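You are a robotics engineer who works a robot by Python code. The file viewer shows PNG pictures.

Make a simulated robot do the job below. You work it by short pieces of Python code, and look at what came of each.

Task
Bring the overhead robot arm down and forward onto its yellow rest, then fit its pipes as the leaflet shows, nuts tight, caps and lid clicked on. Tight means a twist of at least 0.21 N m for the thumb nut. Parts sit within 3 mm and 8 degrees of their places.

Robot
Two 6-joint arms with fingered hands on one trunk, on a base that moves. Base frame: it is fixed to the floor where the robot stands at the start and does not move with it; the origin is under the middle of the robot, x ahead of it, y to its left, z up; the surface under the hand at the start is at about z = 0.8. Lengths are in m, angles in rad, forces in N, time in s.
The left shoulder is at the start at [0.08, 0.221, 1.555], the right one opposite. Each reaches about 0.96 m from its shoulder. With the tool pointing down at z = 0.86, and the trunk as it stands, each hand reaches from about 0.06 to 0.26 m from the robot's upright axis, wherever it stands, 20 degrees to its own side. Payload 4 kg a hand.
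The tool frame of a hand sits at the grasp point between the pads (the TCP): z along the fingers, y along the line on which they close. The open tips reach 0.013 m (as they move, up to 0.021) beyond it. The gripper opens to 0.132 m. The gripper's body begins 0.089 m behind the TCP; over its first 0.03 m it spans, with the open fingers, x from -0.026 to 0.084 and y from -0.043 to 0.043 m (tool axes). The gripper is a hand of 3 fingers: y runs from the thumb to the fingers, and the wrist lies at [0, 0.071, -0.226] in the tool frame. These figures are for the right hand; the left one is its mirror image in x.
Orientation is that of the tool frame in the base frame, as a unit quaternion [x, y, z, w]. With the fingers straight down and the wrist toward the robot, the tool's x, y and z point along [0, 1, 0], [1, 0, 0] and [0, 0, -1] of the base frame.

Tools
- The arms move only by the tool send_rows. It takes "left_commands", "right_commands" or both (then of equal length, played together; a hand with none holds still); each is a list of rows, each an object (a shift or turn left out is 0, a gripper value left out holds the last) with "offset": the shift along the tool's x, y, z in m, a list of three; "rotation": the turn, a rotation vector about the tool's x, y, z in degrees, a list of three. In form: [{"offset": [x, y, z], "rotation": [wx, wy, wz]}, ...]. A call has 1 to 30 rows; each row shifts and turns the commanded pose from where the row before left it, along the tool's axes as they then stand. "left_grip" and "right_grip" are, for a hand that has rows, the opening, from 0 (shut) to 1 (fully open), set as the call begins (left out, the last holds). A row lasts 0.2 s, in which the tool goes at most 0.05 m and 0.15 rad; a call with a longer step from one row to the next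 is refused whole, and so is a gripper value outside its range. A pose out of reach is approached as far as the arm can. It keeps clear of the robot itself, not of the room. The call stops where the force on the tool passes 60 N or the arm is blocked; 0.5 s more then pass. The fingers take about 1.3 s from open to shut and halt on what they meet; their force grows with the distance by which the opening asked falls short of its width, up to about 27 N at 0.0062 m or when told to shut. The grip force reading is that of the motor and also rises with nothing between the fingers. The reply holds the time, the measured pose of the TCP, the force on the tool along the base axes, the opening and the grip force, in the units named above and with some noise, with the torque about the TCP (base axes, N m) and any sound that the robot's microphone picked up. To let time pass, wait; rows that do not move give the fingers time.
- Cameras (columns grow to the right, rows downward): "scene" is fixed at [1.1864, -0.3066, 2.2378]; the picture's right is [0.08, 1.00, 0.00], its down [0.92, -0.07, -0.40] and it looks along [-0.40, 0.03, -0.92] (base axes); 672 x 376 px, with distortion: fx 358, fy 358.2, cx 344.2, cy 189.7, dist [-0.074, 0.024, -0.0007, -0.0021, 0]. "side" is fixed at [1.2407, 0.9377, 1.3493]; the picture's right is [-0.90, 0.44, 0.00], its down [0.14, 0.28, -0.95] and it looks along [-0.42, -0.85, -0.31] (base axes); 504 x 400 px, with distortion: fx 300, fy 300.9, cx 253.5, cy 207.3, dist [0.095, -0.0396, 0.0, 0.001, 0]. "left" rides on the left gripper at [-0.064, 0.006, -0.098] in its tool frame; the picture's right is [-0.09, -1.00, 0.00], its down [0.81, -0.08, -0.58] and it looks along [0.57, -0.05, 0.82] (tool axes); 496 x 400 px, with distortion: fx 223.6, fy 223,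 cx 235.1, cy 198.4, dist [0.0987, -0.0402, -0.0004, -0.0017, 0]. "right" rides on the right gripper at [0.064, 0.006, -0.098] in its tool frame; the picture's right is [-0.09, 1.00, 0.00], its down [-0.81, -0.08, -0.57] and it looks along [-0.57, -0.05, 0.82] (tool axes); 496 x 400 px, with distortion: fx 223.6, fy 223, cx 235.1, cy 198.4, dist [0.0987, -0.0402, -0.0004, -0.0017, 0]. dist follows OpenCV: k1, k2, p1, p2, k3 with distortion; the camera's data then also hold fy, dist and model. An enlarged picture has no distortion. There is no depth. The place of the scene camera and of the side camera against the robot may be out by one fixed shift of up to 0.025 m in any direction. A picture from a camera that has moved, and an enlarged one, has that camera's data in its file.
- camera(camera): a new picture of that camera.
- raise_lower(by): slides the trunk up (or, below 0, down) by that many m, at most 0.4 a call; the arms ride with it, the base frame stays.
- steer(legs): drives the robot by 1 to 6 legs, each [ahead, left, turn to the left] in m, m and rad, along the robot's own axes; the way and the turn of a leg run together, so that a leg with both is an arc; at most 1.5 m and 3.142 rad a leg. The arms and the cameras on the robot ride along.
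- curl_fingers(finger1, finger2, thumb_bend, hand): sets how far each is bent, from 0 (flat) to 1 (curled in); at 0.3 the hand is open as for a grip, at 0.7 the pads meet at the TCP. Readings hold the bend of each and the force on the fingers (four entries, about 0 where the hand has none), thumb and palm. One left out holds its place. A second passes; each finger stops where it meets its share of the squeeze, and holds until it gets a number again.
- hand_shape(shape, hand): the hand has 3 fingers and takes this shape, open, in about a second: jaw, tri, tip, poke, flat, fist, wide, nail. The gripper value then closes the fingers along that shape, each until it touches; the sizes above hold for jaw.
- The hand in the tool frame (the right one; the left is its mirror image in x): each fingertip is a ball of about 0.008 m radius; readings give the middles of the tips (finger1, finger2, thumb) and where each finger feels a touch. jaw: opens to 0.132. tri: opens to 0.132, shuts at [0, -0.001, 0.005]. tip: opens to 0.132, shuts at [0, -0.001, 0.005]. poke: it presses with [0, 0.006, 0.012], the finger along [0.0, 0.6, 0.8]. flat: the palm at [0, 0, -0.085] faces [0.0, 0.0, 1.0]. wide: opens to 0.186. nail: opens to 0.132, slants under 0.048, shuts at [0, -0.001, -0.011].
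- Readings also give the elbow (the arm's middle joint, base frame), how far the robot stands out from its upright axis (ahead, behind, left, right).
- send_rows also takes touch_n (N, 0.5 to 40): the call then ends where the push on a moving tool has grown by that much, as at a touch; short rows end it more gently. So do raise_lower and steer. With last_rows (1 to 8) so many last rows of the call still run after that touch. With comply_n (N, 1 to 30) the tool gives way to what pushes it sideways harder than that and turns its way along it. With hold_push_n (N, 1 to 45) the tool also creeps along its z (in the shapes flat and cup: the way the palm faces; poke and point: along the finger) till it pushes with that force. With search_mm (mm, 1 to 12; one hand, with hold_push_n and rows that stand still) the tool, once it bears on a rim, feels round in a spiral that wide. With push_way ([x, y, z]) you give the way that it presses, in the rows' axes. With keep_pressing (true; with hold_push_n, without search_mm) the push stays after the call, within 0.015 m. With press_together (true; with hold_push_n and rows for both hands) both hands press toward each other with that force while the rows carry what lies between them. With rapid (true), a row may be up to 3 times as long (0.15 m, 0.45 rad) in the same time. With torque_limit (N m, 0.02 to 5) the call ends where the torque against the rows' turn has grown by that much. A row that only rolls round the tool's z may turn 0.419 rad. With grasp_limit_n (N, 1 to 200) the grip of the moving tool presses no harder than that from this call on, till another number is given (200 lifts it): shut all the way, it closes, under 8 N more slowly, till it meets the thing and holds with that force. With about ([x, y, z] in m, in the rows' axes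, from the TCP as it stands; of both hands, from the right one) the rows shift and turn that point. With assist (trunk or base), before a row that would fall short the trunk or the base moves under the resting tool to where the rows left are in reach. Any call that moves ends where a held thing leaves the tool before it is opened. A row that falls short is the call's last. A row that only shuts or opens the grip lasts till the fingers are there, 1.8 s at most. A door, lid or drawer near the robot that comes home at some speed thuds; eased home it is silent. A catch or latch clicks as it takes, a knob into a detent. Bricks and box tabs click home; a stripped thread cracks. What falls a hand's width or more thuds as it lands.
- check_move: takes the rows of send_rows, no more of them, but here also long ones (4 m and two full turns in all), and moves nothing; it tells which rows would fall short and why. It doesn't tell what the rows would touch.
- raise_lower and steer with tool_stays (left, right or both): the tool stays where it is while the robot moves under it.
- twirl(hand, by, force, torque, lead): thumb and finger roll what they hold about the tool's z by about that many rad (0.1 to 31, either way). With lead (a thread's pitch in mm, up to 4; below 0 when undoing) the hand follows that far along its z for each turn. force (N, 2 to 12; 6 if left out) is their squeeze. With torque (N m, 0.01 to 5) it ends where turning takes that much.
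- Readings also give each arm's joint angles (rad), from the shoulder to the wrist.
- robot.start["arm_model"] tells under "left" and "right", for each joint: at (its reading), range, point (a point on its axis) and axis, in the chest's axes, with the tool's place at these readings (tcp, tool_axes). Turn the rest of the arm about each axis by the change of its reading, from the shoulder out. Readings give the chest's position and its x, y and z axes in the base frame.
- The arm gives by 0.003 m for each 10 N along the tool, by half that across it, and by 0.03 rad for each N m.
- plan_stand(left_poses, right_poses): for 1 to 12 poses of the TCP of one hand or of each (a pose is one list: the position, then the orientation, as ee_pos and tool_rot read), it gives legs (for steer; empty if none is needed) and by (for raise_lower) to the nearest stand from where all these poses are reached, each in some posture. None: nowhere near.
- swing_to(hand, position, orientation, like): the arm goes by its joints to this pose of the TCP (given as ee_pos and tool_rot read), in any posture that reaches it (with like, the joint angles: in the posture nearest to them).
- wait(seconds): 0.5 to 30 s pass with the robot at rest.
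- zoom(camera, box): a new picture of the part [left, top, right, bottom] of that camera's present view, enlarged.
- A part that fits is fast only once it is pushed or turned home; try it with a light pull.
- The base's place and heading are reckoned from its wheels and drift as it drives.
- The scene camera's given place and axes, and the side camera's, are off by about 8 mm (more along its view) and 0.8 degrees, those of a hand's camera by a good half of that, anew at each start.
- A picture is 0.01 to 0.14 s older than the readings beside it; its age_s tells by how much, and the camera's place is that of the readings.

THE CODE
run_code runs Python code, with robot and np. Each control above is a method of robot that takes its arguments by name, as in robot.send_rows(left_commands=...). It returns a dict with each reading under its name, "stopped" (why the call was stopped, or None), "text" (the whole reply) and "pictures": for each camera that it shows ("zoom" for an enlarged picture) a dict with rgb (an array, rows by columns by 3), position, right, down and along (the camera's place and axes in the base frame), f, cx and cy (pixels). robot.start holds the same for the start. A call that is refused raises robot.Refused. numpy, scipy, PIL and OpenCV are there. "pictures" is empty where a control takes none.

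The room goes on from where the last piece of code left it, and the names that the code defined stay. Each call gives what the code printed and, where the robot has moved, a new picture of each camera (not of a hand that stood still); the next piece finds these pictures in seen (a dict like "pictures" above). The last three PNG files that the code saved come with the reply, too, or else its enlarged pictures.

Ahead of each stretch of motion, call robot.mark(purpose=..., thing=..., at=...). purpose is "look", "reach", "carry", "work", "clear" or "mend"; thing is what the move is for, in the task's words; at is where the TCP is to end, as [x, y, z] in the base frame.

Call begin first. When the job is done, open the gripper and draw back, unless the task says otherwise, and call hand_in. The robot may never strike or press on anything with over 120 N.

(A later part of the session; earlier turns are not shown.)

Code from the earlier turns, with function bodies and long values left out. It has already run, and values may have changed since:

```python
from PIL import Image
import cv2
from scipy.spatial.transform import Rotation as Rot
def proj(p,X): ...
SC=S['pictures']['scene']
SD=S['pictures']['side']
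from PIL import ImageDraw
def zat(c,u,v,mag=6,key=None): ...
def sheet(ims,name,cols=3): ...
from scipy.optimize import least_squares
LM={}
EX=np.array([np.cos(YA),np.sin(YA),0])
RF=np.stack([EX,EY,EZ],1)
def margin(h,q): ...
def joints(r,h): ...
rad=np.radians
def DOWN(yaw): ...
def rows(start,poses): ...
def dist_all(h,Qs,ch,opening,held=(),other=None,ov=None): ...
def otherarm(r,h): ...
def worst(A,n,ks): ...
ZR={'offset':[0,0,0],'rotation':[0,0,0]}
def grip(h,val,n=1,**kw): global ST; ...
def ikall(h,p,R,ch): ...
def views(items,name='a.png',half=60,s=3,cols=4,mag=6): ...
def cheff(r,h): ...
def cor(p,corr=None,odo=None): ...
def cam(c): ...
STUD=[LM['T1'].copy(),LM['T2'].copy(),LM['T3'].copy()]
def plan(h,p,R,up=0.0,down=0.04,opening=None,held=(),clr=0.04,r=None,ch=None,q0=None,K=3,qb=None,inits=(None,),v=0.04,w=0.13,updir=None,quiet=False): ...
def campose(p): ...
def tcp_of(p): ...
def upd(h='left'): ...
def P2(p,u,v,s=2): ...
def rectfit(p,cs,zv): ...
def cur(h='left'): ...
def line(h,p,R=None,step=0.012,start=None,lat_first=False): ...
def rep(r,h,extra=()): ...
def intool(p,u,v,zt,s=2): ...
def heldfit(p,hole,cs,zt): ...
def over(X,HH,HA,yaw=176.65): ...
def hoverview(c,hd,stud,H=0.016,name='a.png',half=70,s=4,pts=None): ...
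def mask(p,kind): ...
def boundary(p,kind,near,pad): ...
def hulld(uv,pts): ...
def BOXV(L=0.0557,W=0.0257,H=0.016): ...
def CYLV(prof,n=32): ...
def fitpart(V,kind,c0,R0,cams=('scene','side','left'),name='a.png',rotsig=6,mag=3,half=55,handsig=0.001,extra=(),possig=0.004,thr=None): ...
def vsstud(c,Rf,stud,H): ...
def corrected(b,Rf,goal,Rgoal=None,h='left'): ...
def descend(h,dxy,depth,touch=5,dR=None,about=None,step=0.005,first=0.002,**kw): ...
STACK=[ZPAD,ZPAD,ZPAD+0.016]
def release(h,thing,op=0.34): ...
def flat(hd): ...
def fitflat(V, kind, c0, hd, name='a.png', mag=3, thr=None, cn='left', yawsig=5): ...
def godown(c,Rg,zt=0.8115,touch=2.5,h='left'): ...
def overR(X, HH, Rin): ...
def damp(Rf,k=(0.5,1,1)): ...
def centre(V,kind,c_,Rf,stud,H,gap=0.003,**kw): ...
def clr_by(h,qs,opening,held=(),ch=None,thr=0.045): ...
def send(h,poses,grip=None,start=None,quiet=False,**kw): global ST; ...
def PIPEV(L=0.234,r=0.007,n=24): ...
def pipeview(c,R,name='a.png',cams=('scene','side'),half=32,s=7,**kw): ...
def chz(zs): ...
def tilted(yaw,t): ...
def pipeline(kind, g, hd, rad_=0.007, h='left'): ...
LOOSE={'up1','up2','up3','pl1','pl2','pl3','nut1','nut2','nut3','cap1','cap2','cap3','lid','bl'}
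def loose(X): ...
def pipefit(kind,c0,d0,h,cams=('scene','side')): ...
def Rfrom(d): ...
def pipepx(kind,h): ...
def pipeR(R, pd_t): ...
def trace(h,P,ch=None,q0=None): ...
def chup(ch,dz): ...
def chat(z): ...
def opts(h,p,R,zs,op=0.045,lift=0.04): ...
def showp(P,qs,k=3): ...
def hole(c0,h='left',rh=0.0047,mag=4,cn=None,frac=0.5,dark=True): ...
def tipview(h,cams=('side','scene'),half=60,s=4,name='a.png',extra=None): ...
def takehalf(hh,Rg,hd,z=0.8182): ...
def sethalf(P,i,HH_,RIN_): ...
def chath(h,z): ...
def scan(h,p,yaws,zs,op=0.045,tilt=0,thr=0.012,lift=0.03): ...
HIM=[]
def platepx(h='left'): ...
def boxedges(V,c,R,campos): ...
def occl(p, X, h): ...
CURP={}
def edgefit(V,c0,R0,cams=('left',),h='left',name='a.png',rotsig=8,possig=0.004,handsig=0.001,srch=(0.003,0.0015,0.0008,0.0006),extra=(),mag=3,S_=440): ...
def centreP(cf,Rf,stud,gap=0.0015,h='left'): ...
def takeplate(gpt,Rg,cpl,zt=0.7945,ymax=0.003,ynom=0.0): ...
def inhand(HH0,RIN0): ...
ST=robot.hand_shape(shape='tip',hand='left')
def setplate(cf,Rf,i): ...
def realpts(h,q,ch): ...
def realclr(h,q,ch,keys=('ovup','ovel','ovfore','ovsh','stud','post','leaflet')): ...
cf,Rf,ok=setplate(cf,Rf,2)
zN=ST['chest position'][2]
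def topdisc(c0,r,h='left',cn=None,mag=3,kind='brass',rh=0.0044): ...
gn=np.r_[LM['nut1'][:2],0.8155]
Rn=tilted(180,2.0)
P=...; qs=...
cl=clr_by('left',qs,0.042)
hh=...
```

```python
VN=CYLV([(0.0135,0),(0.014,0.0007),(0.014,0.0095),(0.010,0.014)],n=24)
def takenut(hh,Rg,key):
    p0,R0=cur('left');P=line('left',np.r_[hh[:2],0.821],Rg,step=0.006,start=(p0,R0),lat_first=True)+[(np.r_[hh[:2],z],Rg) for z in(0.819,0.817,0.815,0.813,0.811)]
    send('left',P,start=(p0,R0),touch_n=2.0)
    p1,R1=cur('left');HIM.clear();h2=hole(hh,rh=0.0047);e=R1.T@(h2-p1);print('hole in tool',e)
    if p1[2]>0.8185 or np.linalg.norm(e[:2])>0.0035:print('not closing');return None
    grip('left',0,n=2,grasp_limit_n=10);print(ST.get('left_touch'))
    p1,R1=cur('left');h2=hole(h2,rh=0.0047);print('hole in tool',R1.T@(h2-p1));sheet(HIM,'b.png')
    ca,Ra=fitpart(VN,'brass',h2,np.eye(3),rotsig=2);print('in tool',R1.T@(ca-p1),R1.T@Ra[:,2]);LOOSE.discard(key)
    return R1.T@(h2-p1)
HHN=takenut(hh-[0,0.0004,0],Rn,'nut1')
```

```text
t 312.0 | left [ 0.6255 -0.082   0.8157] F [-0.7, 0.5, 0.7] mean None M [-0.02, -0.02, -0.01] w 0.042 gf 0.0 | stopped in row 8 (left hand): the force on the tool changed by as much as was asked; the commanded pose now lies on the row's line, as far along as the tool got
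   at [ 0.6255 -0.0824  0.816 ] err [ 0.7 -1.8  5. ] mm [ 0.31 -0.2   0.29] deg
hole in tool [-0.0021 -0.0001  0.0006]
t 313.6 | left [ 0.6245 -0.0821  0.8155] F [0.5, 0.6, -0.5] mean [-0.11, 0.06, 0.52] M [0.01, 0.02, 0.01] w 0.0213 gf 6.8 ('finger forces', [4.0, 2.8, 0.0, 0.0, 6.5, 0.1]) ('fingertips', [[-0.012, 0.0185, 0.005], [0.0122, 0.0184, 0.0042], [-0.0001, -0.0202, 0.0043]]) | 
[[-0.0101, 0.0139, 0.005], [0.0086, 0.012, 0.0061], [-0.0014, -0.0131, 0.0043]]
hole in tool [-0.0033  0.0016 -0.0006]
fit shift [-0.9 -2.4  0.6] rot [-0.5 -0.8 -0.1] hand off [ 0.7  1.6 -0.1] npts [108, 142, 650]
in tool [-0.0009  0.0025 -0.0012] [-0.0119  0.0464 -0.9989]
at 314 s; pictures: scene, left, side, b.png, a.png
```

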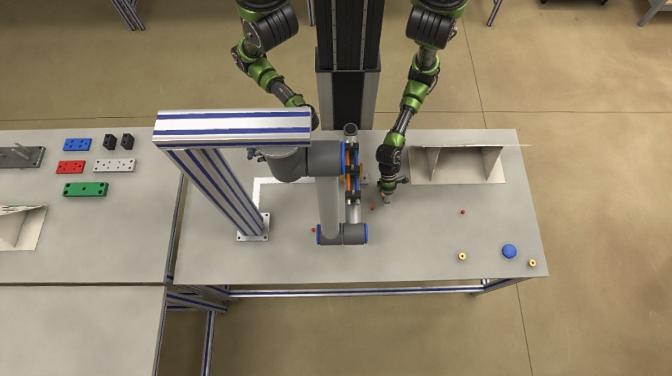

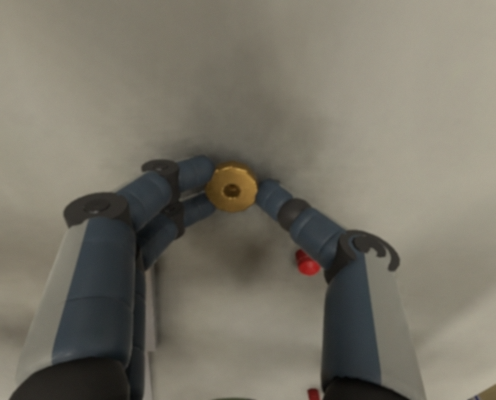

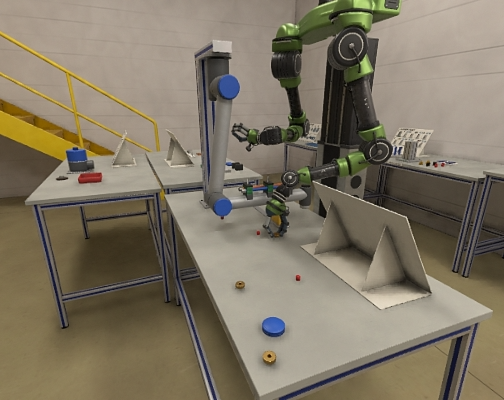

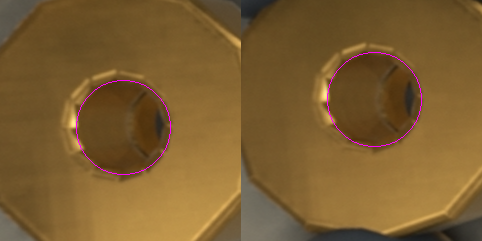

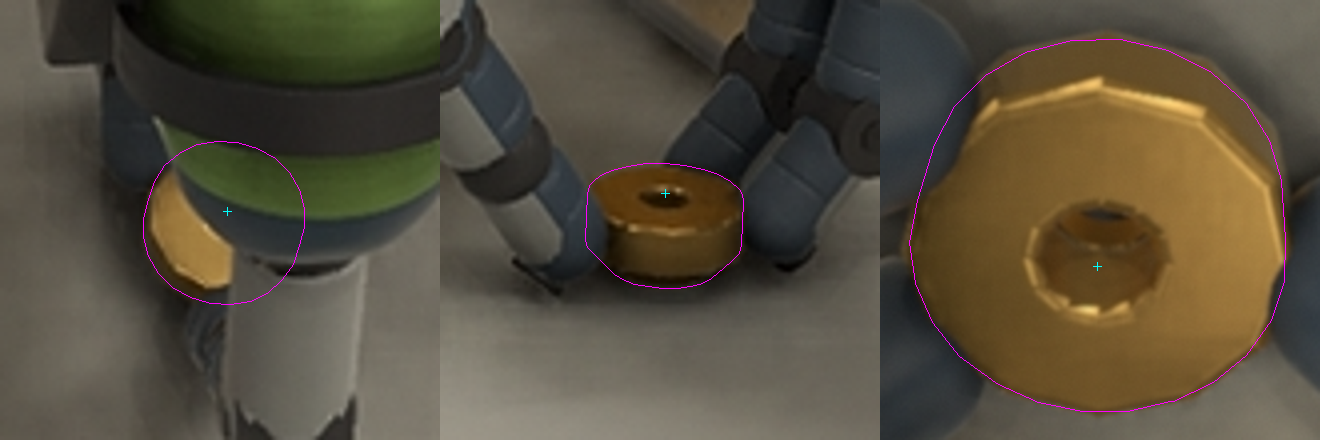

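```python
HHN=np.array([-0.0012,0.002,-0.0006]);HN=[((0,0.002,0.006),0.015)]
Rs=tilted(190,2.0);pt=STUD[1]+[0,0,0.014+0.005]-Rs@HHN
robot.mark(purpose='carry',thing='thumb nut',at=(pt-[0,0,0.006]).round(3).tolist())
ST=robot.raise_lower(by=round(1.584-ST['chest position'][2],3));rep(ST,'left',('finger forces','touch'))
P,qs=plan('left',pt,Rs,up=0.0,down=0.012,opening=0.021,held=HN,clr=0.035,qb=np.array([-1.1,-0.3,2.2,-0.7,-1.6,-2.0]),v=0.036,w=0.12,K=3)
cl=clr_by('left',qs,0.021,HN);print(cl);showp(P,qs,2)
def nutfit(c0,i,R0=np.eye(3),**kw):
    c,R=fitpart(VN,'brass',c0,R0,extra=[STUD[i]],rotsig=1.5,half=40,**kw);b=c-R[:,2]*0.014
    print('bottom of nut vs tip (F) mm',(RF.T@(b-STUD[i])*1000).round(1),'axis',(RF.T@R[:,2]).round(3));return c,R,b
if ST['left_width']>0.018 and all(v[0]>0.02 or k=='stud' for k,v in cl.items()):
    send('left',P);print(ST['left_finger forces'],ST.get('left_touch'))
    p1,R1=cur('left');cn_,Rn_,b=nutfit(p1+R1@HHN,1);print('kin',(RF.T@(p1+R1@HHN-STUD[1])*1000).round(1))
```

```text
t 315.2 | left [ 0.6248 -0.0832  0.8865] F [0.5, 0.1, -1.2] mean None M [0.0, 0.01, 0.0] w 0.0209 gf 6.4 ('finger forces', [4.0, 2.9, 0.1, 0.0, 6.4, 0.0]) ('touch', [[-0.0106, 0.0146, 0.0046], [0.0092, 0.0124, 0.0045], [-0.0012, -0.0129, 0.0039]]) | 
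rows 9 len 0.268 free (0.011, 40, 'held', 'stud') all (-0.001, 8, 'held', 'stud') margin [0.85 0.63 0.25 2.24 0.34 0.63] |j6|min 0.85 qend [-1.02 -0.29  2.18 -0.62 -1.63 -2.01] zmax 1.081
{'stud': (-0.001, 8, 'held'), 'stack': (0.023, 8, 'held'), 'pipes': (0.041, 8, 'held'), 'otherarm': (0.035, 8, 'wrist')}
   [ 0.623 -0.09   0.905] [-0.49 -0.5   1.88 -0.46 -0.85 -2.37] tilt 2 yaw -179
   [ 0.61  -0.114  0.97 ] [-0.63 -0.52  2.09 -0.48 -1.11 -2.29] tilt 3 yaw -177
   [ 0.598 -0.142  1.034] [-0.78 -0.49  2.25 -0.51 -1.37 -2.23] tilt 3 yaw -175
   [ 0.585 -0.19   1.081] [-0.96 -0.37  2.32 -0.57 -1.64 -2.13] tilt 3 yaw -173
   [ 0.592 -0.222  1.053] [-1.02 -0.29  2.18 -0.62 -1.63 -2.01] tilt 2 yaw -170
   [ 0.592 -0.222  1.053] [-1.02 -0.29  2.18 -0.62 -1.63 -2.01] tilt 2 yaw -170
t 317.6 | left [ 0.5923 -0.219   1.0527] F [0.4, 0.2, -0.6] mean None M [-0.01, 0.03, -0.05] w 0.0212 gf 7.3 | 
   at [ 0.5924 -0.2197  1.0528] err [ 0.3  2.1 -0.6] mm [-0.18  0.01  0.22] deg
[4.6, 2.9, 0.0, 0.0, 7.0, 0.0] [[-0.0097, 0.0128, 0.0054], [0.0086, 0.0115, 0.0053], [-0.0024, -0.0136, 0.0046]]
fit shift [-0.4 -2.9 -1.4] rot [-0.3 -0.3 -0.1] hand off [ 1.3  3.3 -0.2] npts [186, 118, 1051]
bottom of nut vs tip (F) mm [-0.  -0.9  3. ] axis [-0.006  0.004  1.   ]
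kin [ 0.1  2.1 18.4]
at 318 s; pictures: scene, right, left, side, a.png
```

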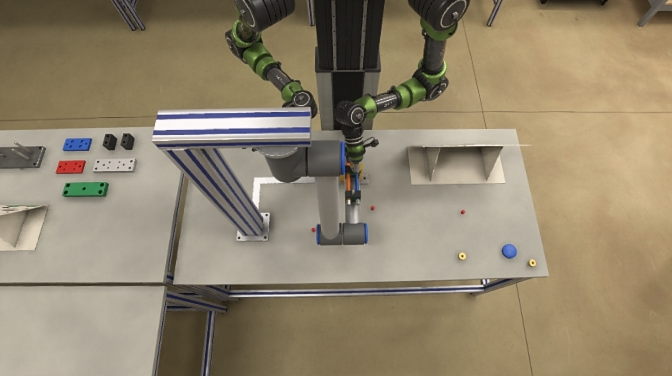

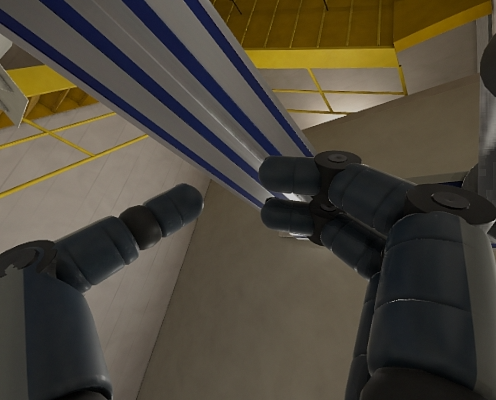

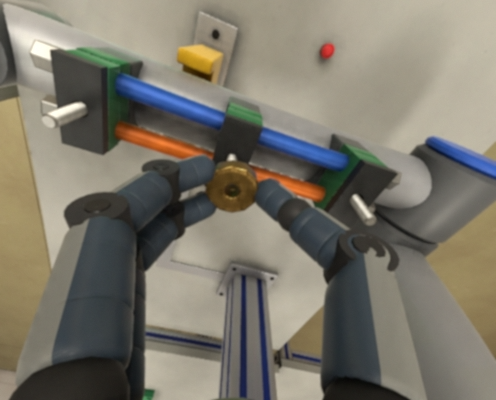

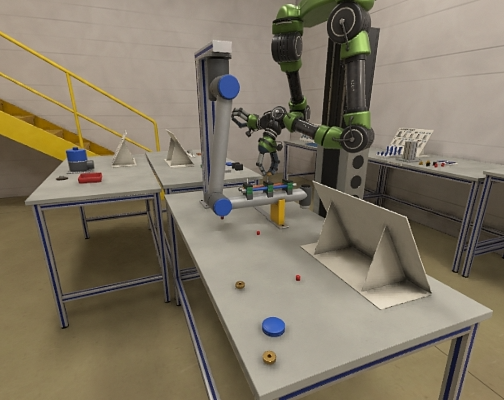

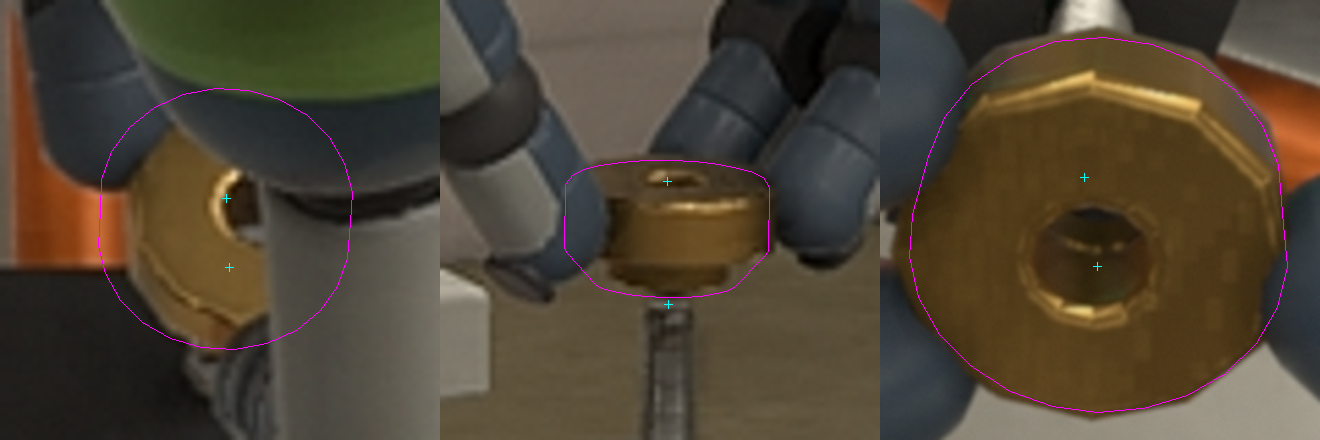

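```python
def occl2(p,X,h):
    hid=occl(p,X,h)
    if h is None or p['cam']==h:return hid
    pp,R=CURP[h];T=np.array(ST[h+'_fingertips']);S_=[(pp+R@[0,0.016,-0.115],0.03),(pp+R@[0,-0.016,-0.115],0.03),(pp+R@[0,0.018,-0.16],0.033)]
    for t in T:
        sg=np.sign(t[1]);kn=np.array([t[0],t[1]+sg*0.028,t[2]-0.045]);bs=np.array([t[0],sg*0.025,-0.09])
        for k in np.linspace(0,1,5):S_+=[(pp+R@(t+(kn-t)*k),0.0095),(pp+R@(kn+(bs-kn)*k),0.0105)]
    o=p['position'];D=X-o;L=np.linalg.norm(D,axis=1);D=D/L[:,None]
    for s_,r in S_:
        t=D@(s_-o);hid|=(np.linalg.norm(s_-o-t[:,None]*D,axis=1)<r)&(t<L)
    return hid
def revsamples(spec,c,R,o):
    v=R.T@(o-c);az=np.arctan2(v[1],v[0]);el=np.arctan2(v[2],np.hypot(v[0],v[1]));Pl=[];Tl=[]
    for kind,*a in spec:
        if kind=='sil':
            r,z0,z1=a
            for sg in(1,-1):
                for z in np.linspace(z0,z1,max(3,int((z1-z0)/0.0007))):Pl.append([r*np.cos(az+sg*np.pi/2),r*np.sin(az+sg*np.pi/2),-z]);Tl.append([0,0,1])
        else:
            r,z=a[:2];lim={'all':(-np.pi,np.pi),'front':(-1.45,1.45),'back':(1.7,2*np.pi-1.7)}[kind]
            if len(a)>2 and el>rad(a[2]):continue
            for t in az+np.linspace(*lim,max(6,int((lim[1]-lim[0])*r/0.0012))):Pl.append([r*np.cos(t),r*np.sin(t),-z]);Tl.append([-np.sin(t),np.cos(t),0])
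    return np.array(Pl),np.array(Tl,float)
def revfit(spec,c0,R0=np.eye(3),cams=('scene','side','left'),h='left',name='a.png',rotsig=2,possig=0.003,handsig=0.001,srch=(0.0018,0.001,0.0007),extra=(),mag=3,S_=480,hf0=34):
    pics=[];mid=c0-R0[:,2]*0.006
    if h:CURP[h]=cur(h)
    for cn in cams:
        hand=cn in('left','right');C=cor(cam(cn) if hand else {'scene':SC,'side':SD}[cn]);p=cor(zat(cn,*proj(C,mid)[0],mag if hand else 6))
        pics.append((p,cv2.GaussianBlur(np.log(p['rgb'].astype(np.float32)+12),(0,0),1.0 if hand else 0.7),np.linalg.norm(mid-p['position'])/p['f'],hand))
    multi=len(cams)>1
    def mod(x,hand):return c0+x[:3]+(x[5:8] if hand and multi else 0),Rot.from_rotvec([x[3],x[4],0]).as_matrix()@R0
    x=np.zeros(8)
    for sr in srch:
        obs=[]
        for p,I,mm,hand in pics:
            c,R=mod(x,hand);Pl,Tl=revsamples(spec,c,R,p['position']);Xw=c+Pl@R.T;uv=proj(p,Xw);e=proj(p,Xw+0.0005*Tl@R.T)-uv;e/=np.linalg.norm(e,axis=1)[:,None];nn=np.stack([-e[:,1],e[:,0]],1)
            s_=np.arange(-sr/mm-1,sr/mm+1.01,0.25);hid=occl2(p,Xw,h);q=(uv[:,None]+s_[None,:,None]*nn[:,None]).astype(np.float32);v=cv2.remap(I,q[...,0],q[...,1],cv2.INTER_CUBIC)
            g=np.linalg.norm(v[:,4:]-v[:,:-4],axis=2)*np.exp(-0.5*(s_[2:-2]*mm/sr)**2);j=g.argmax(1);gm=g.max(1);ok=~hid&(j>0)&(j<g.shape[1]-1)&(gm>0.06)
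            obs.append((Pl[ok],nn[ok],(uv+nn*s_[j+2][:,None])[ok],np.minimum(gm/0.15,1)[ok]))
        def f(x):
            r=[np.zeros(1)]
            for (p,I,mm,hand),(L,Nn,Q,W) in zip(pics,obs):
                if len(L):c,R=mod(x,hand);r.append(W*((proj(p,c+L@R.T)-Q)*Nn).sum(1)*mm/0.00035)
            r=np.concatenate(r);r=np.sign(r)*np.sqrt(np.log1p(r*r))*0.5
            return np.r_[r,x[:3]/possig,x[3:5]/rad(rotsig),x[5:]/handsig]
        x=least_squares(f,x,x_scale=[.001]*3+[.02]*2+[.001]*3,max_nfev=25).x
    ims=[]
    for (p,I,mm,hand),(L,Nn,Q,W) in zip(pics,obs):
        c,R=mod(x,hand);Pl,_=revsamples(spec,c,R,p['position']);uv=proj(p,c+Pl@R.T);w=(uv.max(0)+uv.min(0))/2;hf=max(hf0,int(np.abs(uv-w).max())+14);s_=S_/(2*hf);x0,y0=int(w[0])-hf,int(w[1])-hf
        im=Image.fromarray((255*(p['rgb']/255.)**0.75).astype(np.uint8)).crop((x0,y0,x0+2*hf,y0+2*hf)).resize((S_,S_),Image.BICUBIC);d=ImageDraw.Draw(im);T_=lambda q:((q[0]-x0+.5)*s_-.5,(q[1]-y0+.5)*s_-.5)
        for q in uv:q=T_(q);d.ellipse([q[0]-1,q[1]-1,q[0]+1,q[1]+1],fill='magenta')
        for q in Q:q=T_(q);d.point([q,(q[0]+1,q[1]),(q[0],q[1]+1)],fill='lime')
        for X in [c]+list(extra):
            q=T_(proj(p,X)[0]);d.line([(q[0]-4,q[1]),(q[0]+4,q[1])],fill='cyan');d.line([(q[0],q[1]-4),(q[0],q[1]+4)],fill='cyan')
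        ims.append(im)
    sheet(ims,name,len(ims));print('rev fit shift',(x[:3]*1000).round(1),'rot',np.degrees(x[3:5]).round(1),'hand off',(x[5:]*1000).round(1),'n',[len(o[0]) for o in obs])
    return mod(x,False)
NUT=[('all',0.0136,0.0004),('all',0.0049,0.0001),('sil',0.014,0.001,0.009),('front',0.0138,0.0095),('sil',0.008,0.0115,0.0135) ,('front',0.0078,0.014,18)]
def nutfit(c0,i,R0=np.eye(3),**kw):
    c,R=revfit(NUT,c0,R0,extra=[STUD[i]],**kw);b=c-R[:,2]*0.014
    print('bottom of nut vs tip (F) mm',(RF.T@(b-STUD[i])*1000).round(1),'axis',(RF.T@R[:,2]).round(3));return c,R,b
cn_,Rn_,b=nutfit(p1+R1@HHN,1)
```

```text
rev fit shift [ 1. -0. -0.] rot [-1.5 -0.1] hand off [-1.2  1.1 -0.2] n [66, 119, 107]
bottom of nut vs tip (F) mm [1.2 1.8 4.4] axis [-0.004  0.026  1.   ]
at 318 s; pictures: a.png
```

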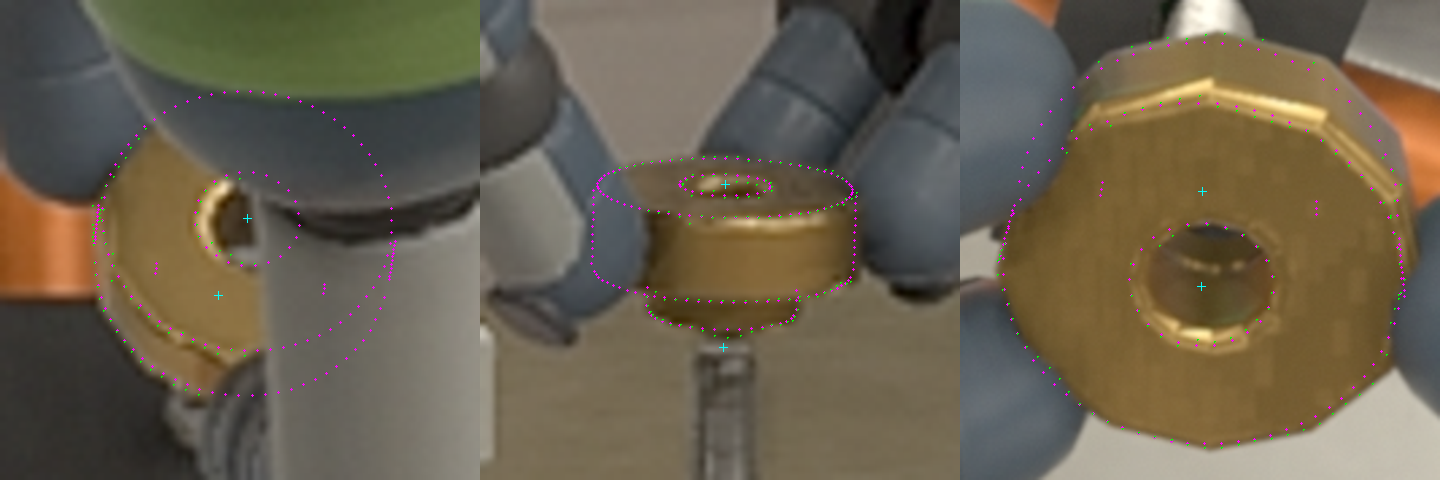

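```python
def shiftnut(cn_,b,i,gap):
    p0,R0=cur('left');d=STUD[i]+[0,0,gap]-b
    send('left',line('left',p0+d,R0,step=0.003,lat_first=True),start=(p0,R0))
    p1,R1=cur('left');return nutfit(p1+R1@R0.T@(cn_-p0),i)
cn_,Rn_,b=shiftnut(cn_,b,1,0.002);e=b-STUD[1]
if np.linalg.norm(e[:2])<0.0013:
    z0=cur('left')[0][2];descend('left',-e*0.8,e[2]+0.012,touch=3,first=0.001,step=0.002)
    p1,R1=cur('left');print(ST['left_finger forces'],ST.get('left_touch'));cn_,Rn_,b=nutfit(cn_-e*[1,1,0]-[0,0,z0-p1[2]],1,name='b.png')
```

```text
t 318.3 | left [ 0.5917 -0.2224  1.052 ] F [0.3, 0.4, -0.7] mean None M [-0.01, -0.02, 0.02] w 0.0212 gf 6.8 | 
   at [ 0.5922 -0.2204  1.0509] err [1.  1.  0.5] mm [-0.2   0.12 -0.11] deg
rev fit shift [-0.6 -0.8 -0.3] rot [-1.3  0.2] hand off [-0.4  1.4 -0.3] n [66, 119, 99]
bottom of nut vs tip (F) mm [0.3 0.3 2.2] axis [0.002 0.023 1.   ]
t 320.5 | left [ 0.5923 -0.2237  1.0371] F [0.0, 0.0, -0.1] mean None M [-0.02, -0.01, 0.0] w 0.0212 gf 7.1 | 
   at [ 0.5935 -0.2231  1.037 ] err [ 1.6 -2.5  0.3] mm [ 0.22 -0.07  0.01] deg
   went down 13.9 mm
[4.7, 2.7, 0.0, 0.1, 6.9, 0.0] [[-0.0102, 0.0127, 0.0057], [0.0094, 0.0119, 0.0057], [-0.0017, -0.0131, 0.004]]
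rev fit shift [ 0.  -1.2  0.3] rot [ 0.6 -0.3] hand off [ 0.7  1.3 -0. ] n [61, 116, 104]
bottom of nut vs tip (F) mm [  0.2  -0.7 -11.4] axis [-0.005 -0.012  1.   ]
at 320 s; pictures: scene, left, side, a.png, b.png
```

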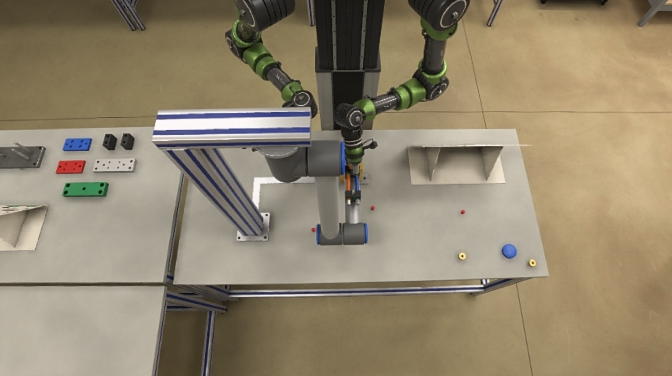

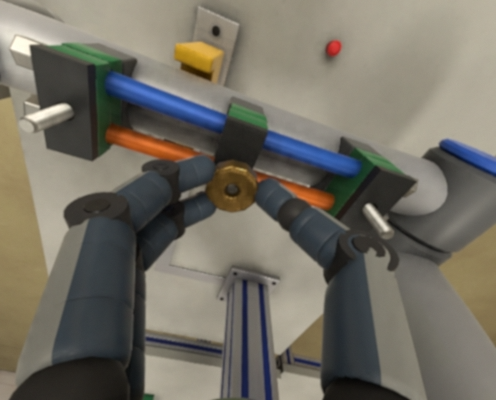

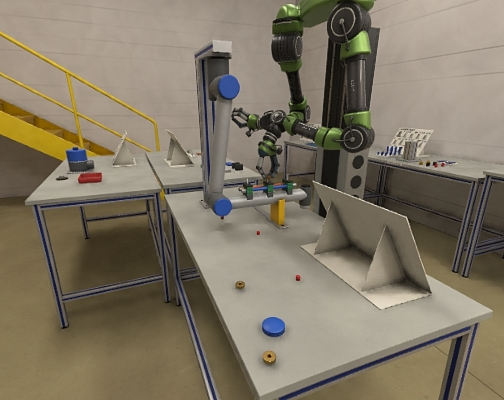

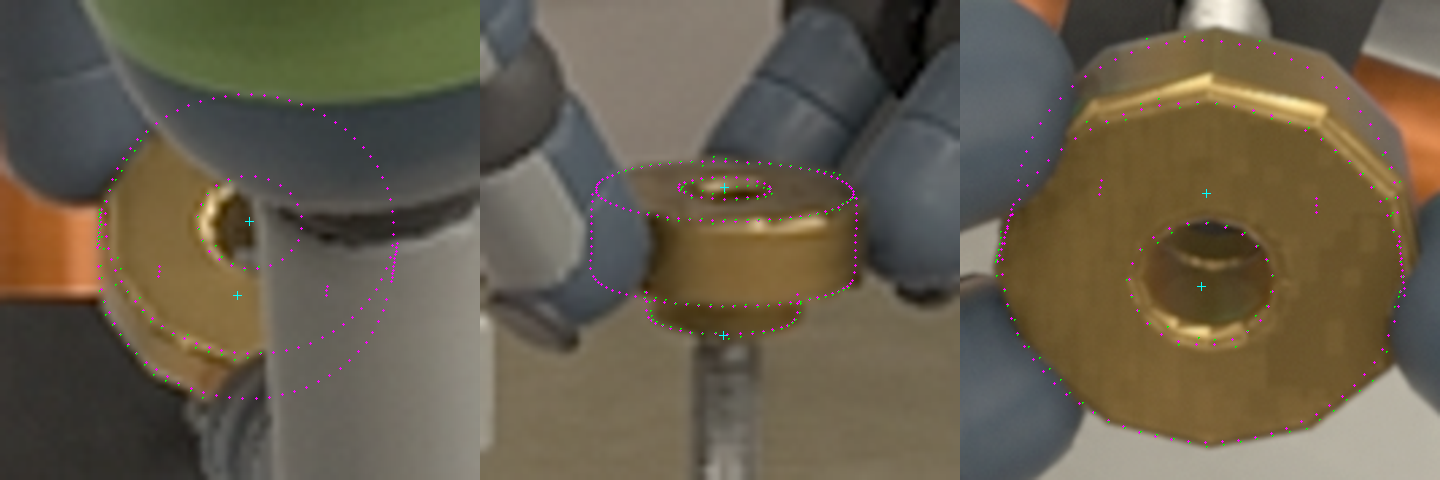

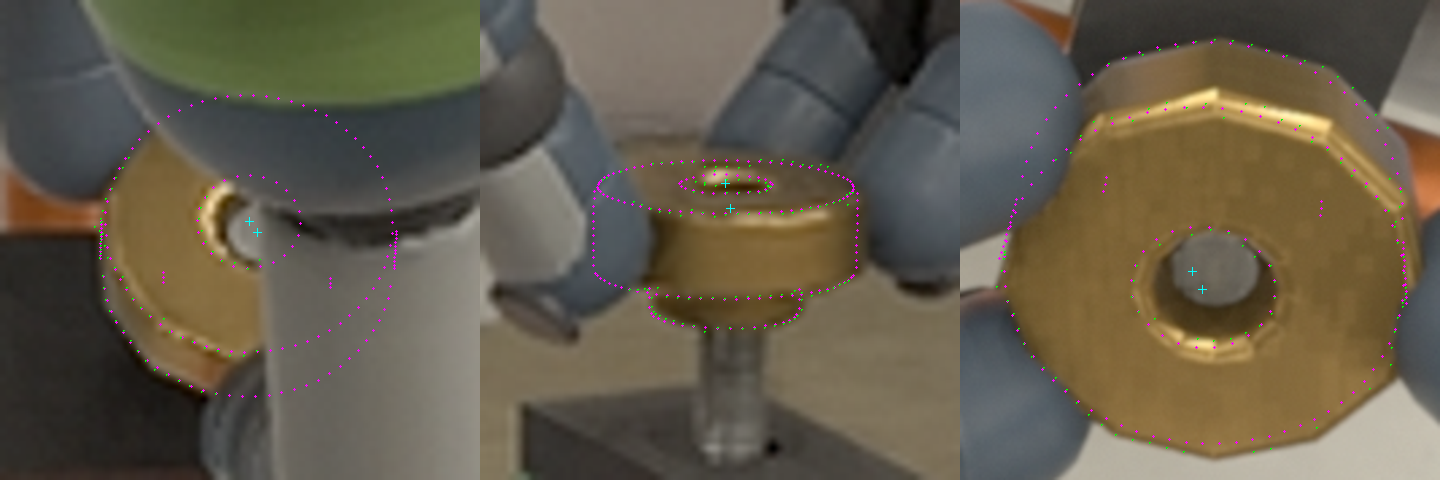

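```python
z0=cur('left')[0][2];descend('left',np.array([0,0.0005,0]),0.016,touch=3,first=0.002,step=0.002)
p1,R1=cur('left');print(ST['left_finger forces'],ST.get('left_touch'));cn_,Rn_,b=nutfit(cn_-[0,0,z0-p1[2]],1)
print('gap to plate mm',(b[2]-1.009)*1000,'nut in tool',R1.T@(np.r_[STUD[1][:2],cn_[2]]-p1))
```

```text
t 322.6 | left [ 0.5916 -0.223   1.0286] F [-0.4, -1.2, 0.9] mean None M [0.0, 0.01, -0.01] w 0.0212 gf 8.6 | stopped in row 8 (left hand): the force on the tool changed by as much as was asked; the commanded pose now lies on the row's line, as far along as the tool got
   at [ 0.5913 -0.2226  1.0279] err [-2.2 -0.   6.9] mm [-0.07  0.12  0.  ] deg
   went down 9.1 mm
[4.8, 3.8, 0.0, 0.0, 7.8, 0.0] [[-0.0099, 0.0141, 0.0052], [0.0081, 0.0127, 0.0052], [-0.0024, -0.0127, 0.0044]]
rev fit shift [-0.1  0.1 -0.4] rot [0.2 0.3] hand off [-1.1  0.7  0.4] n [62, 107, 103]
bottom of nut vs tip (F) mm [ -0.1  -0.7 -21. ] axis [ 0.005 -0.004  1.   ]
gap to plate mm 5.072511843574823 nut in tool [-0.0019  0.001  -0.0002]
at 323 s; pictures: scene, left, side, a.png
```

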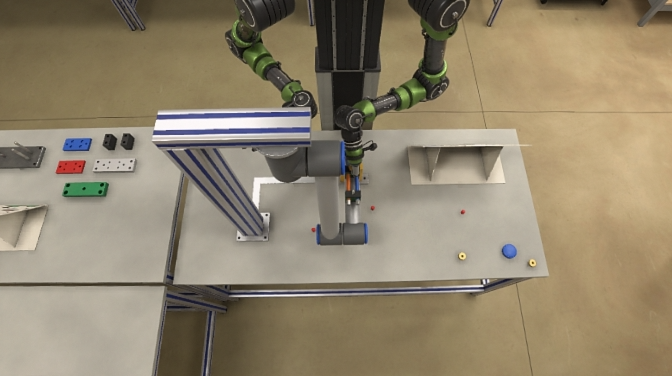

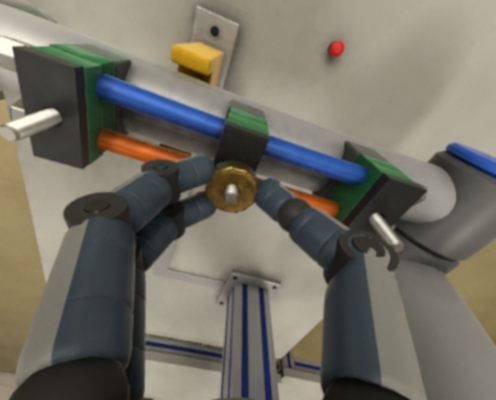

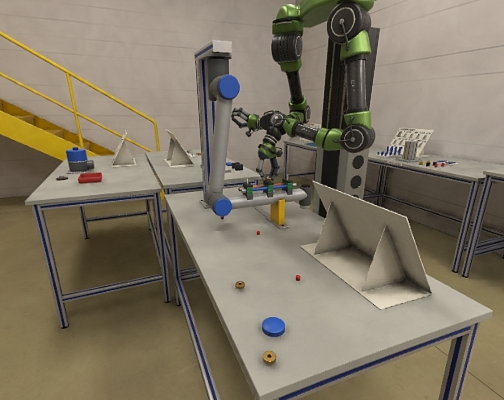

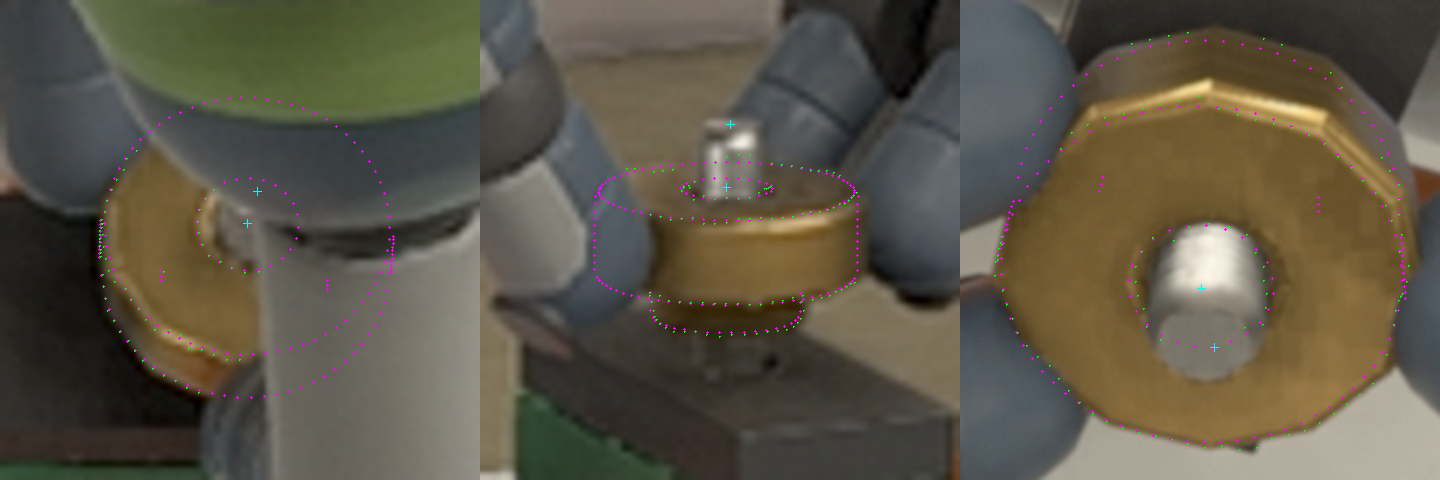

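```python
def nutang(c0):
    # turn of the twelve-sided nut (mod 30 degrees) from the hand camera, and a top view
    p=cor(zat('left',*proj(cor(cam('left')),c0)[0],4));an=np.radians(np.arange(0,360,1.));rr=np.arange(0.011,0.0155,0.00005)
    X=c0+np.stack(np.broadcast_arrays(rr[None]*np.cos(an)[:,None],rr[None]*np.sin(an)[:,None],-0.0005),-1);uv=proj(p,X.reshape(-1,3)).reshape(len(an),len(rr),2).astype(np.float32)
    g=np.arange(-200,201)*0.0001;X=np.stack(np.broadcast_arrays(c0[0]+g[:,None],c0[1]+g[None,:],c0[2]),-1);u2=proj(p,X.reshape(-1,3)).reshape(401,401,2).astype(np.float32)
    return Image.fromarray(cv2.remap(p['rgb'],u2[...,0],u2[...,1],cv2.INTER_CUBIC))
i0=nutang(np.r_[STUD[1][:2],cn_[2]])
robot.mark(purpose='work',thing='thumb nut',at=np.r_[STUD[1][:2],1.023].round(3).tolist())
t0=ST['time'];q0=joints(ST,'left')
ST=robot.twirl(hand='left',by=0.7,force=6,lead=1.25,torque=0.25)
print(ST['text']);print(q0,joints(ST,'left'),ST['time']-t0)
p1,R1=cur('left');cn2,Rn2,b=nutfit(cn_,1);print('gap',(b[2]-1.009)*1000,p1)
sheet([i0,nutang(np.r_[STUD[1][:2],cn2[2]])],'b.png')
```

```text
time: 335.4
left_ee_pos: [0.5872, -0.2166, 1.0292]
left_tool_rot: [0.82, -0.572, -0.013, 0.017]
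left_contact_force: [-0.1, -0.1, 0.1]
left_mean force: [0.04, -0.31, -0.39]
left_moment: [0.02, 0.01, 0.02]
left_width: 0.0284
left_grasp_force: 0.1
left_shape: tip
left_bend: [0.6, 0.61, 0.61]
left_finger forces: [0.1, 0.1, 0.0, 0.1, 0.0, 0.0]
left_fingertips: [[-0.0122, 0.0236, 0.0057], [0.0116, 0.0231, 0.0052], [0.0003, -0.0242, 0.0039]]
left_joint angles: [-1.028, -0.274, 0.0, 2.086, -0.653, -1.682, -1.824]
left_elbow: [0.3679, 0.0632, 1.212]
right_ee_pos: [0.6242, -0.5454, 1.2811]
right_tool_rot: [0.358, 0.49, 0.009, 0.795]
right_contact_force: [0.1, 0.6, -0.2]
right_mean force: [0.08, -0.01, 0.21]
right_moment: [0.01, 0.01, -0.02]
right_width: 0.0263
right_grasp_force: 0.1
right_shape: nail
right_bend: [0.68, 0.67, 0.48]
right_finger forces: [0.1, 0.0, 0.0, 0.0, 0.1, 0.0]
right_fingertips: [[0.0116, 0.0202, -0.0102], [-0.0118, 0.0207, -0.0103], [-0.0012, -0.0225, -0.0122]]
right_joint angles: [-0.682, -0.745, 0.0, 2.368, -1.408, -1.799, 0.656]
right_elbow: [0.1906, -0.5639, 1.2826]
trunk travel left (down, up): [-0.836, 0.004]
robot x, y, heading: [0.3078, -0.2112, -0.057]
stands out: [0.354, 0.29, 0.352, 0.443]
chest position: [0.3083, -0.2101, 1.5832]
chest axes: [[0.9983, -0.0588, -0.0003], [0.0588, 0.9983, 0.0005], [0.0003, -0.0006, 1.0]]
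fingers rolled: 0.698
strokes: 2
[-1.023 -0.307  2.108 -0.621 -1.564 -1.955] [-1.028 -0.274  2.086 -0.653 -1.682 -1.824] 12.799999999999955
rev fit shift [-0.2  0.1 -0.3] rot [0.9 0.5] hand off [0.2 1.2 1.6] n [89, 136, 140]
bottom of nut vs tip (F) mm [ -0.4  -0.4 -21.3] axis [ 0.01  -0.015  1.   ]
gap 4.800867623641514 [ 0.5931 -0.2226  1.0285]
at 335 s; pictures: scene, left, side, a.png, b.png
```

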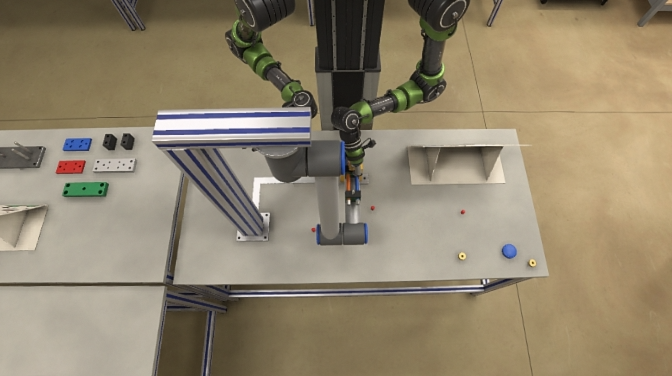

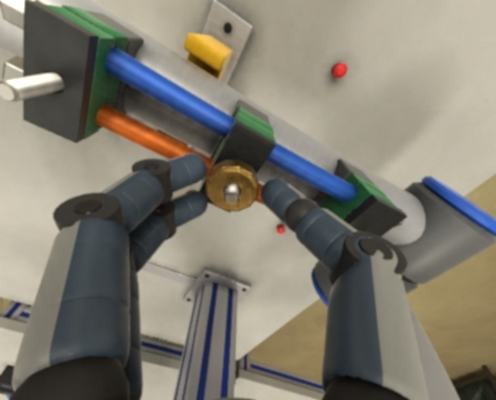

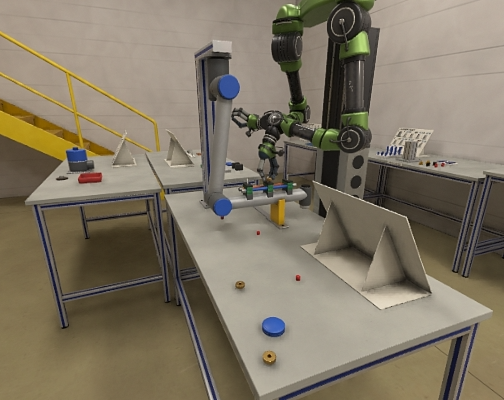

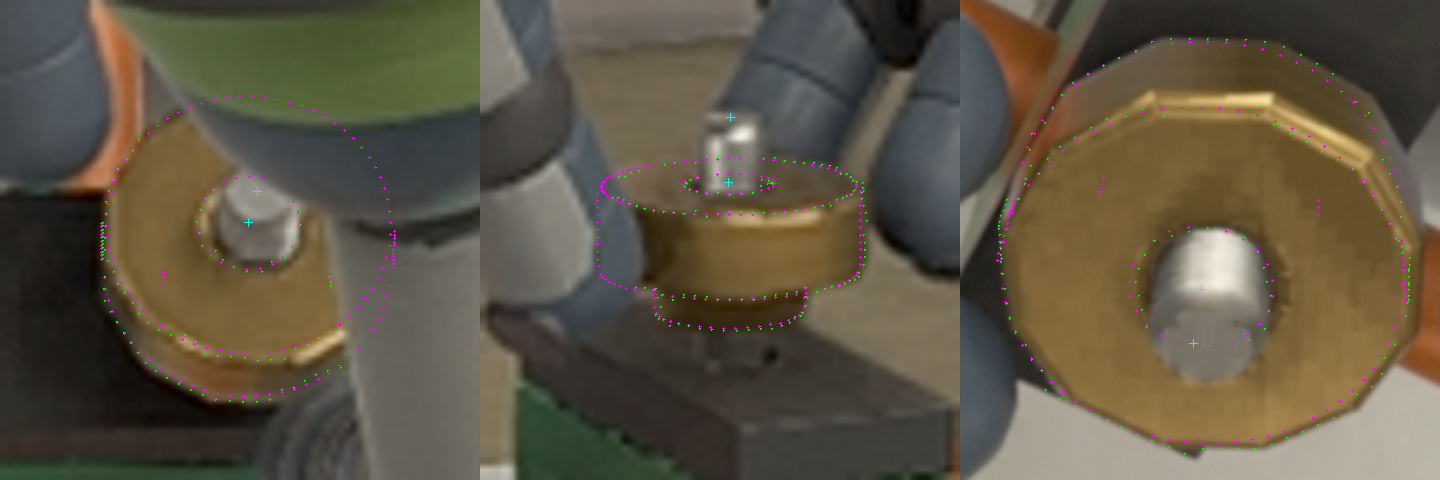

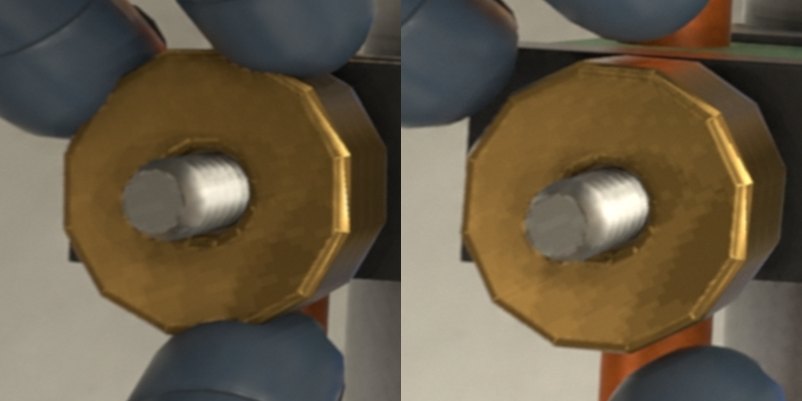

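```python
def spose(C,yaw,z,t=2.3):
    R=tilted(yaw,t);p=np.r_[C[:2],z]-R@np.array([0,0.001,0]);return p,R
def arc(C,y0,y1,z0,z1,step=8.3,t=2.3):
    n=int(np.ceil(abs(y1-y0)/step));return [spose(C,y0+(y1-y0)*k/n,z0+(z1-z0)*k/n,t) for k in range(1,n+1)]
def nutz(i,z0,show_=False):
    # height of the nut's top from the side camera alone, on the stud's axis
    C=cor(SD);c=np.r_[STUD[i][:2],z0];p=cor(zat('side',*proj(C,c)[0],6));I=cv2.GaussianBlur(np.log(p['rgb'].astype(np.float32)+12),(0,0),0.6)
    v=p['position']-c;az=np.arctan2(v[1],v[0]);zs=z0+np.arange(-0.003,0.003,0.0001);sc=np.zeros(len(zs))
    for r,dz,an in((0.0138,0.0095,np.linspace(-0.25,1.0,14)),(0.0078,0.014,np.linspace(-0.4,0.8,8)),(0.0136,0.0004,np.pi+np.linspace(-0.9,0.9,10))):
        X=np.stack(np.broadcast_arrays(c[0]+r*np.cos(az+an)[None],c[1]+r*np.sin(az+an)[None],(zs-dz)[:,None]),-1);uv=proj(p,X.reshape(-1,3)).reshape(len(zs),len(an),2).astype(np.float32)
        a=cv2.remap(I,uv[...,0],uv[...,1]-0.6,cv2.INTER_CUBIC);b=cv2.remap(I,uv[...,0],uv[...,1]+0.6,cv2.INTER_CUBIC);sc+=np.minimum(np.linalg.norm(a-b,axis=2),0.5).sum(1)
    return zs[sc.argmax()]
YH,YL=209.,143.
Ch=STUD[1]+[0.0005,0.0012,0];zc=cur('left')[0][2]
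ch=cheff(ST,'left');Pa=[spose(Ch,YH,zc)]+arc(Ch,YH,YL,zc,zc);qs=trace('left',Pa);print(np.array([margin('left',q) for q in qs]).min(0).round(2),np.abs(np.diff(qs,axis=0)).max(0).round(2),clr_by('left',qs,0.03,thr=0.035))
print('nut top',nutz(1,1.028),zc)
def stroke(C,z,dz,y0=None,y1=None,force=9,tq=0.1,op=0.031,back=True,quiet=False):
    global ST
    y0=YH if y0 is None else y0;y1=YL if y1 is None else y1;t0=ST['time'];s0=spose(C,y0,z)
    ST=robot.send_rows(left_commands=[dict(ZR)]+rows(s0,arc(C,y0,y1,z,z-dz)),left_grip=0.0,grasp_limit_n=force,torque_limit=tq)
    p,R=cur('left');yw=np.degrees(np.arctan2(R[1,1],R[0,1]))%360;st=ST['stopped']
    print(f"t{ST['time']} yaw {yw:.0f} z {p[2]:.4f} F {ST['left_contact_force']} M {ST['left_moment']} w {ST['left_width']} ff {ST['left_finger forces']}",st or '',[l for l in ST['text'].split('\n') if 'sound' in l or 'heard' in l])
    if st or not back:return False
    ST=robot.send_rows(left_commands=[dict(ZR)]+rows(spose(C,y1,z-dz),arc(C,y1,y0,z-dz,z-dz)),left_grip=op/0.132)
    return not ST['stopped']
```

```text
[0.84 0.75 0.38 2.19 0.23 0.17] [0.04 0.02 0.02 0.11 0.09 0.18] {'stud': (0.012, 8, 'finger'), 'stack': (0.007, 8, 'finger'), 'pipes': (0.021, 0, 'finger'), 'otherarm': (0.02, 0, 'wrist')}
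nut top 1.0283 1.028530879408647
at 335 s; pictures: 1103_zoom.png
```

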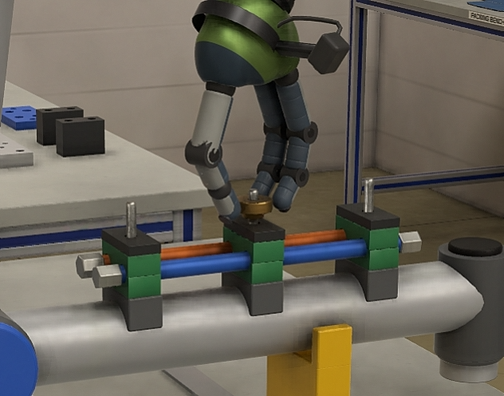

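```python
YH=207.
p0,R0=cur('left');y_now=np.degrees(np.arctan2(R0[1,1],R0[0,1]))%360
send('left',[spose(Ch,YH,zc)],start=(p0,R0),grip=0.031/0.132)
for k in range(3):
    ok=stroke(Ch,zc,0.00022);zc-=0.00022
    print('   nut top',round(nutz(1,zc),4),'tcp',cur('left')[0].round(4))
    if not ok:break
```

```text
t 336.0 | left [ 0.5902 -0.2186  1.0282] F [0.9, -0.3, -0.3] mean None M [-0.01, -0.02, -0.02] w 0.0293 gf 0.1 | 
   at [ 0.5906 -0.2194  1.0278] err [-0.8 -0.1 -0.7] mm [-0.01 -0.41  0.04] deg
t338.6 yaw 143 z 1.0268 F [4.1, 1.2, -0.7] M [-0.01, -0.02, 0.04] w 0.0199 ff [4.2, 3.9, 0.0, 0.1, 10.5, 0.1]  []
   nut top 1.0282 tcp [ 0.5915 -0.2196  1.028 ]
t345.1 yaw 143 z 1.0285 F [1.1, -1.8, -1.9] M [-0.03, -0.01, 0.06] w 0.0194 ff [3.7, 5.5, 0.0, 0.1, 10.1, 0.0]  []
   nut top 1.0279 tcp [ 0.5907 -0.2208  1.0272]
t351.1 yaw 143 z 1.0278 F [1.1, -1.6, -0.4] M [-0.03, -0.03, 0.05] w 0.0216 ff [3.3, 5.1, 0.1, 0.0, 8.4, 0.0]  []
   nut top 1.0277 tcp [ 0.5909 -0.2204  1.0269]
at 354 s; pictures: scene, left, side, 1110_zoom.png, 1115_zoom.png, 1120_zoom.png
```

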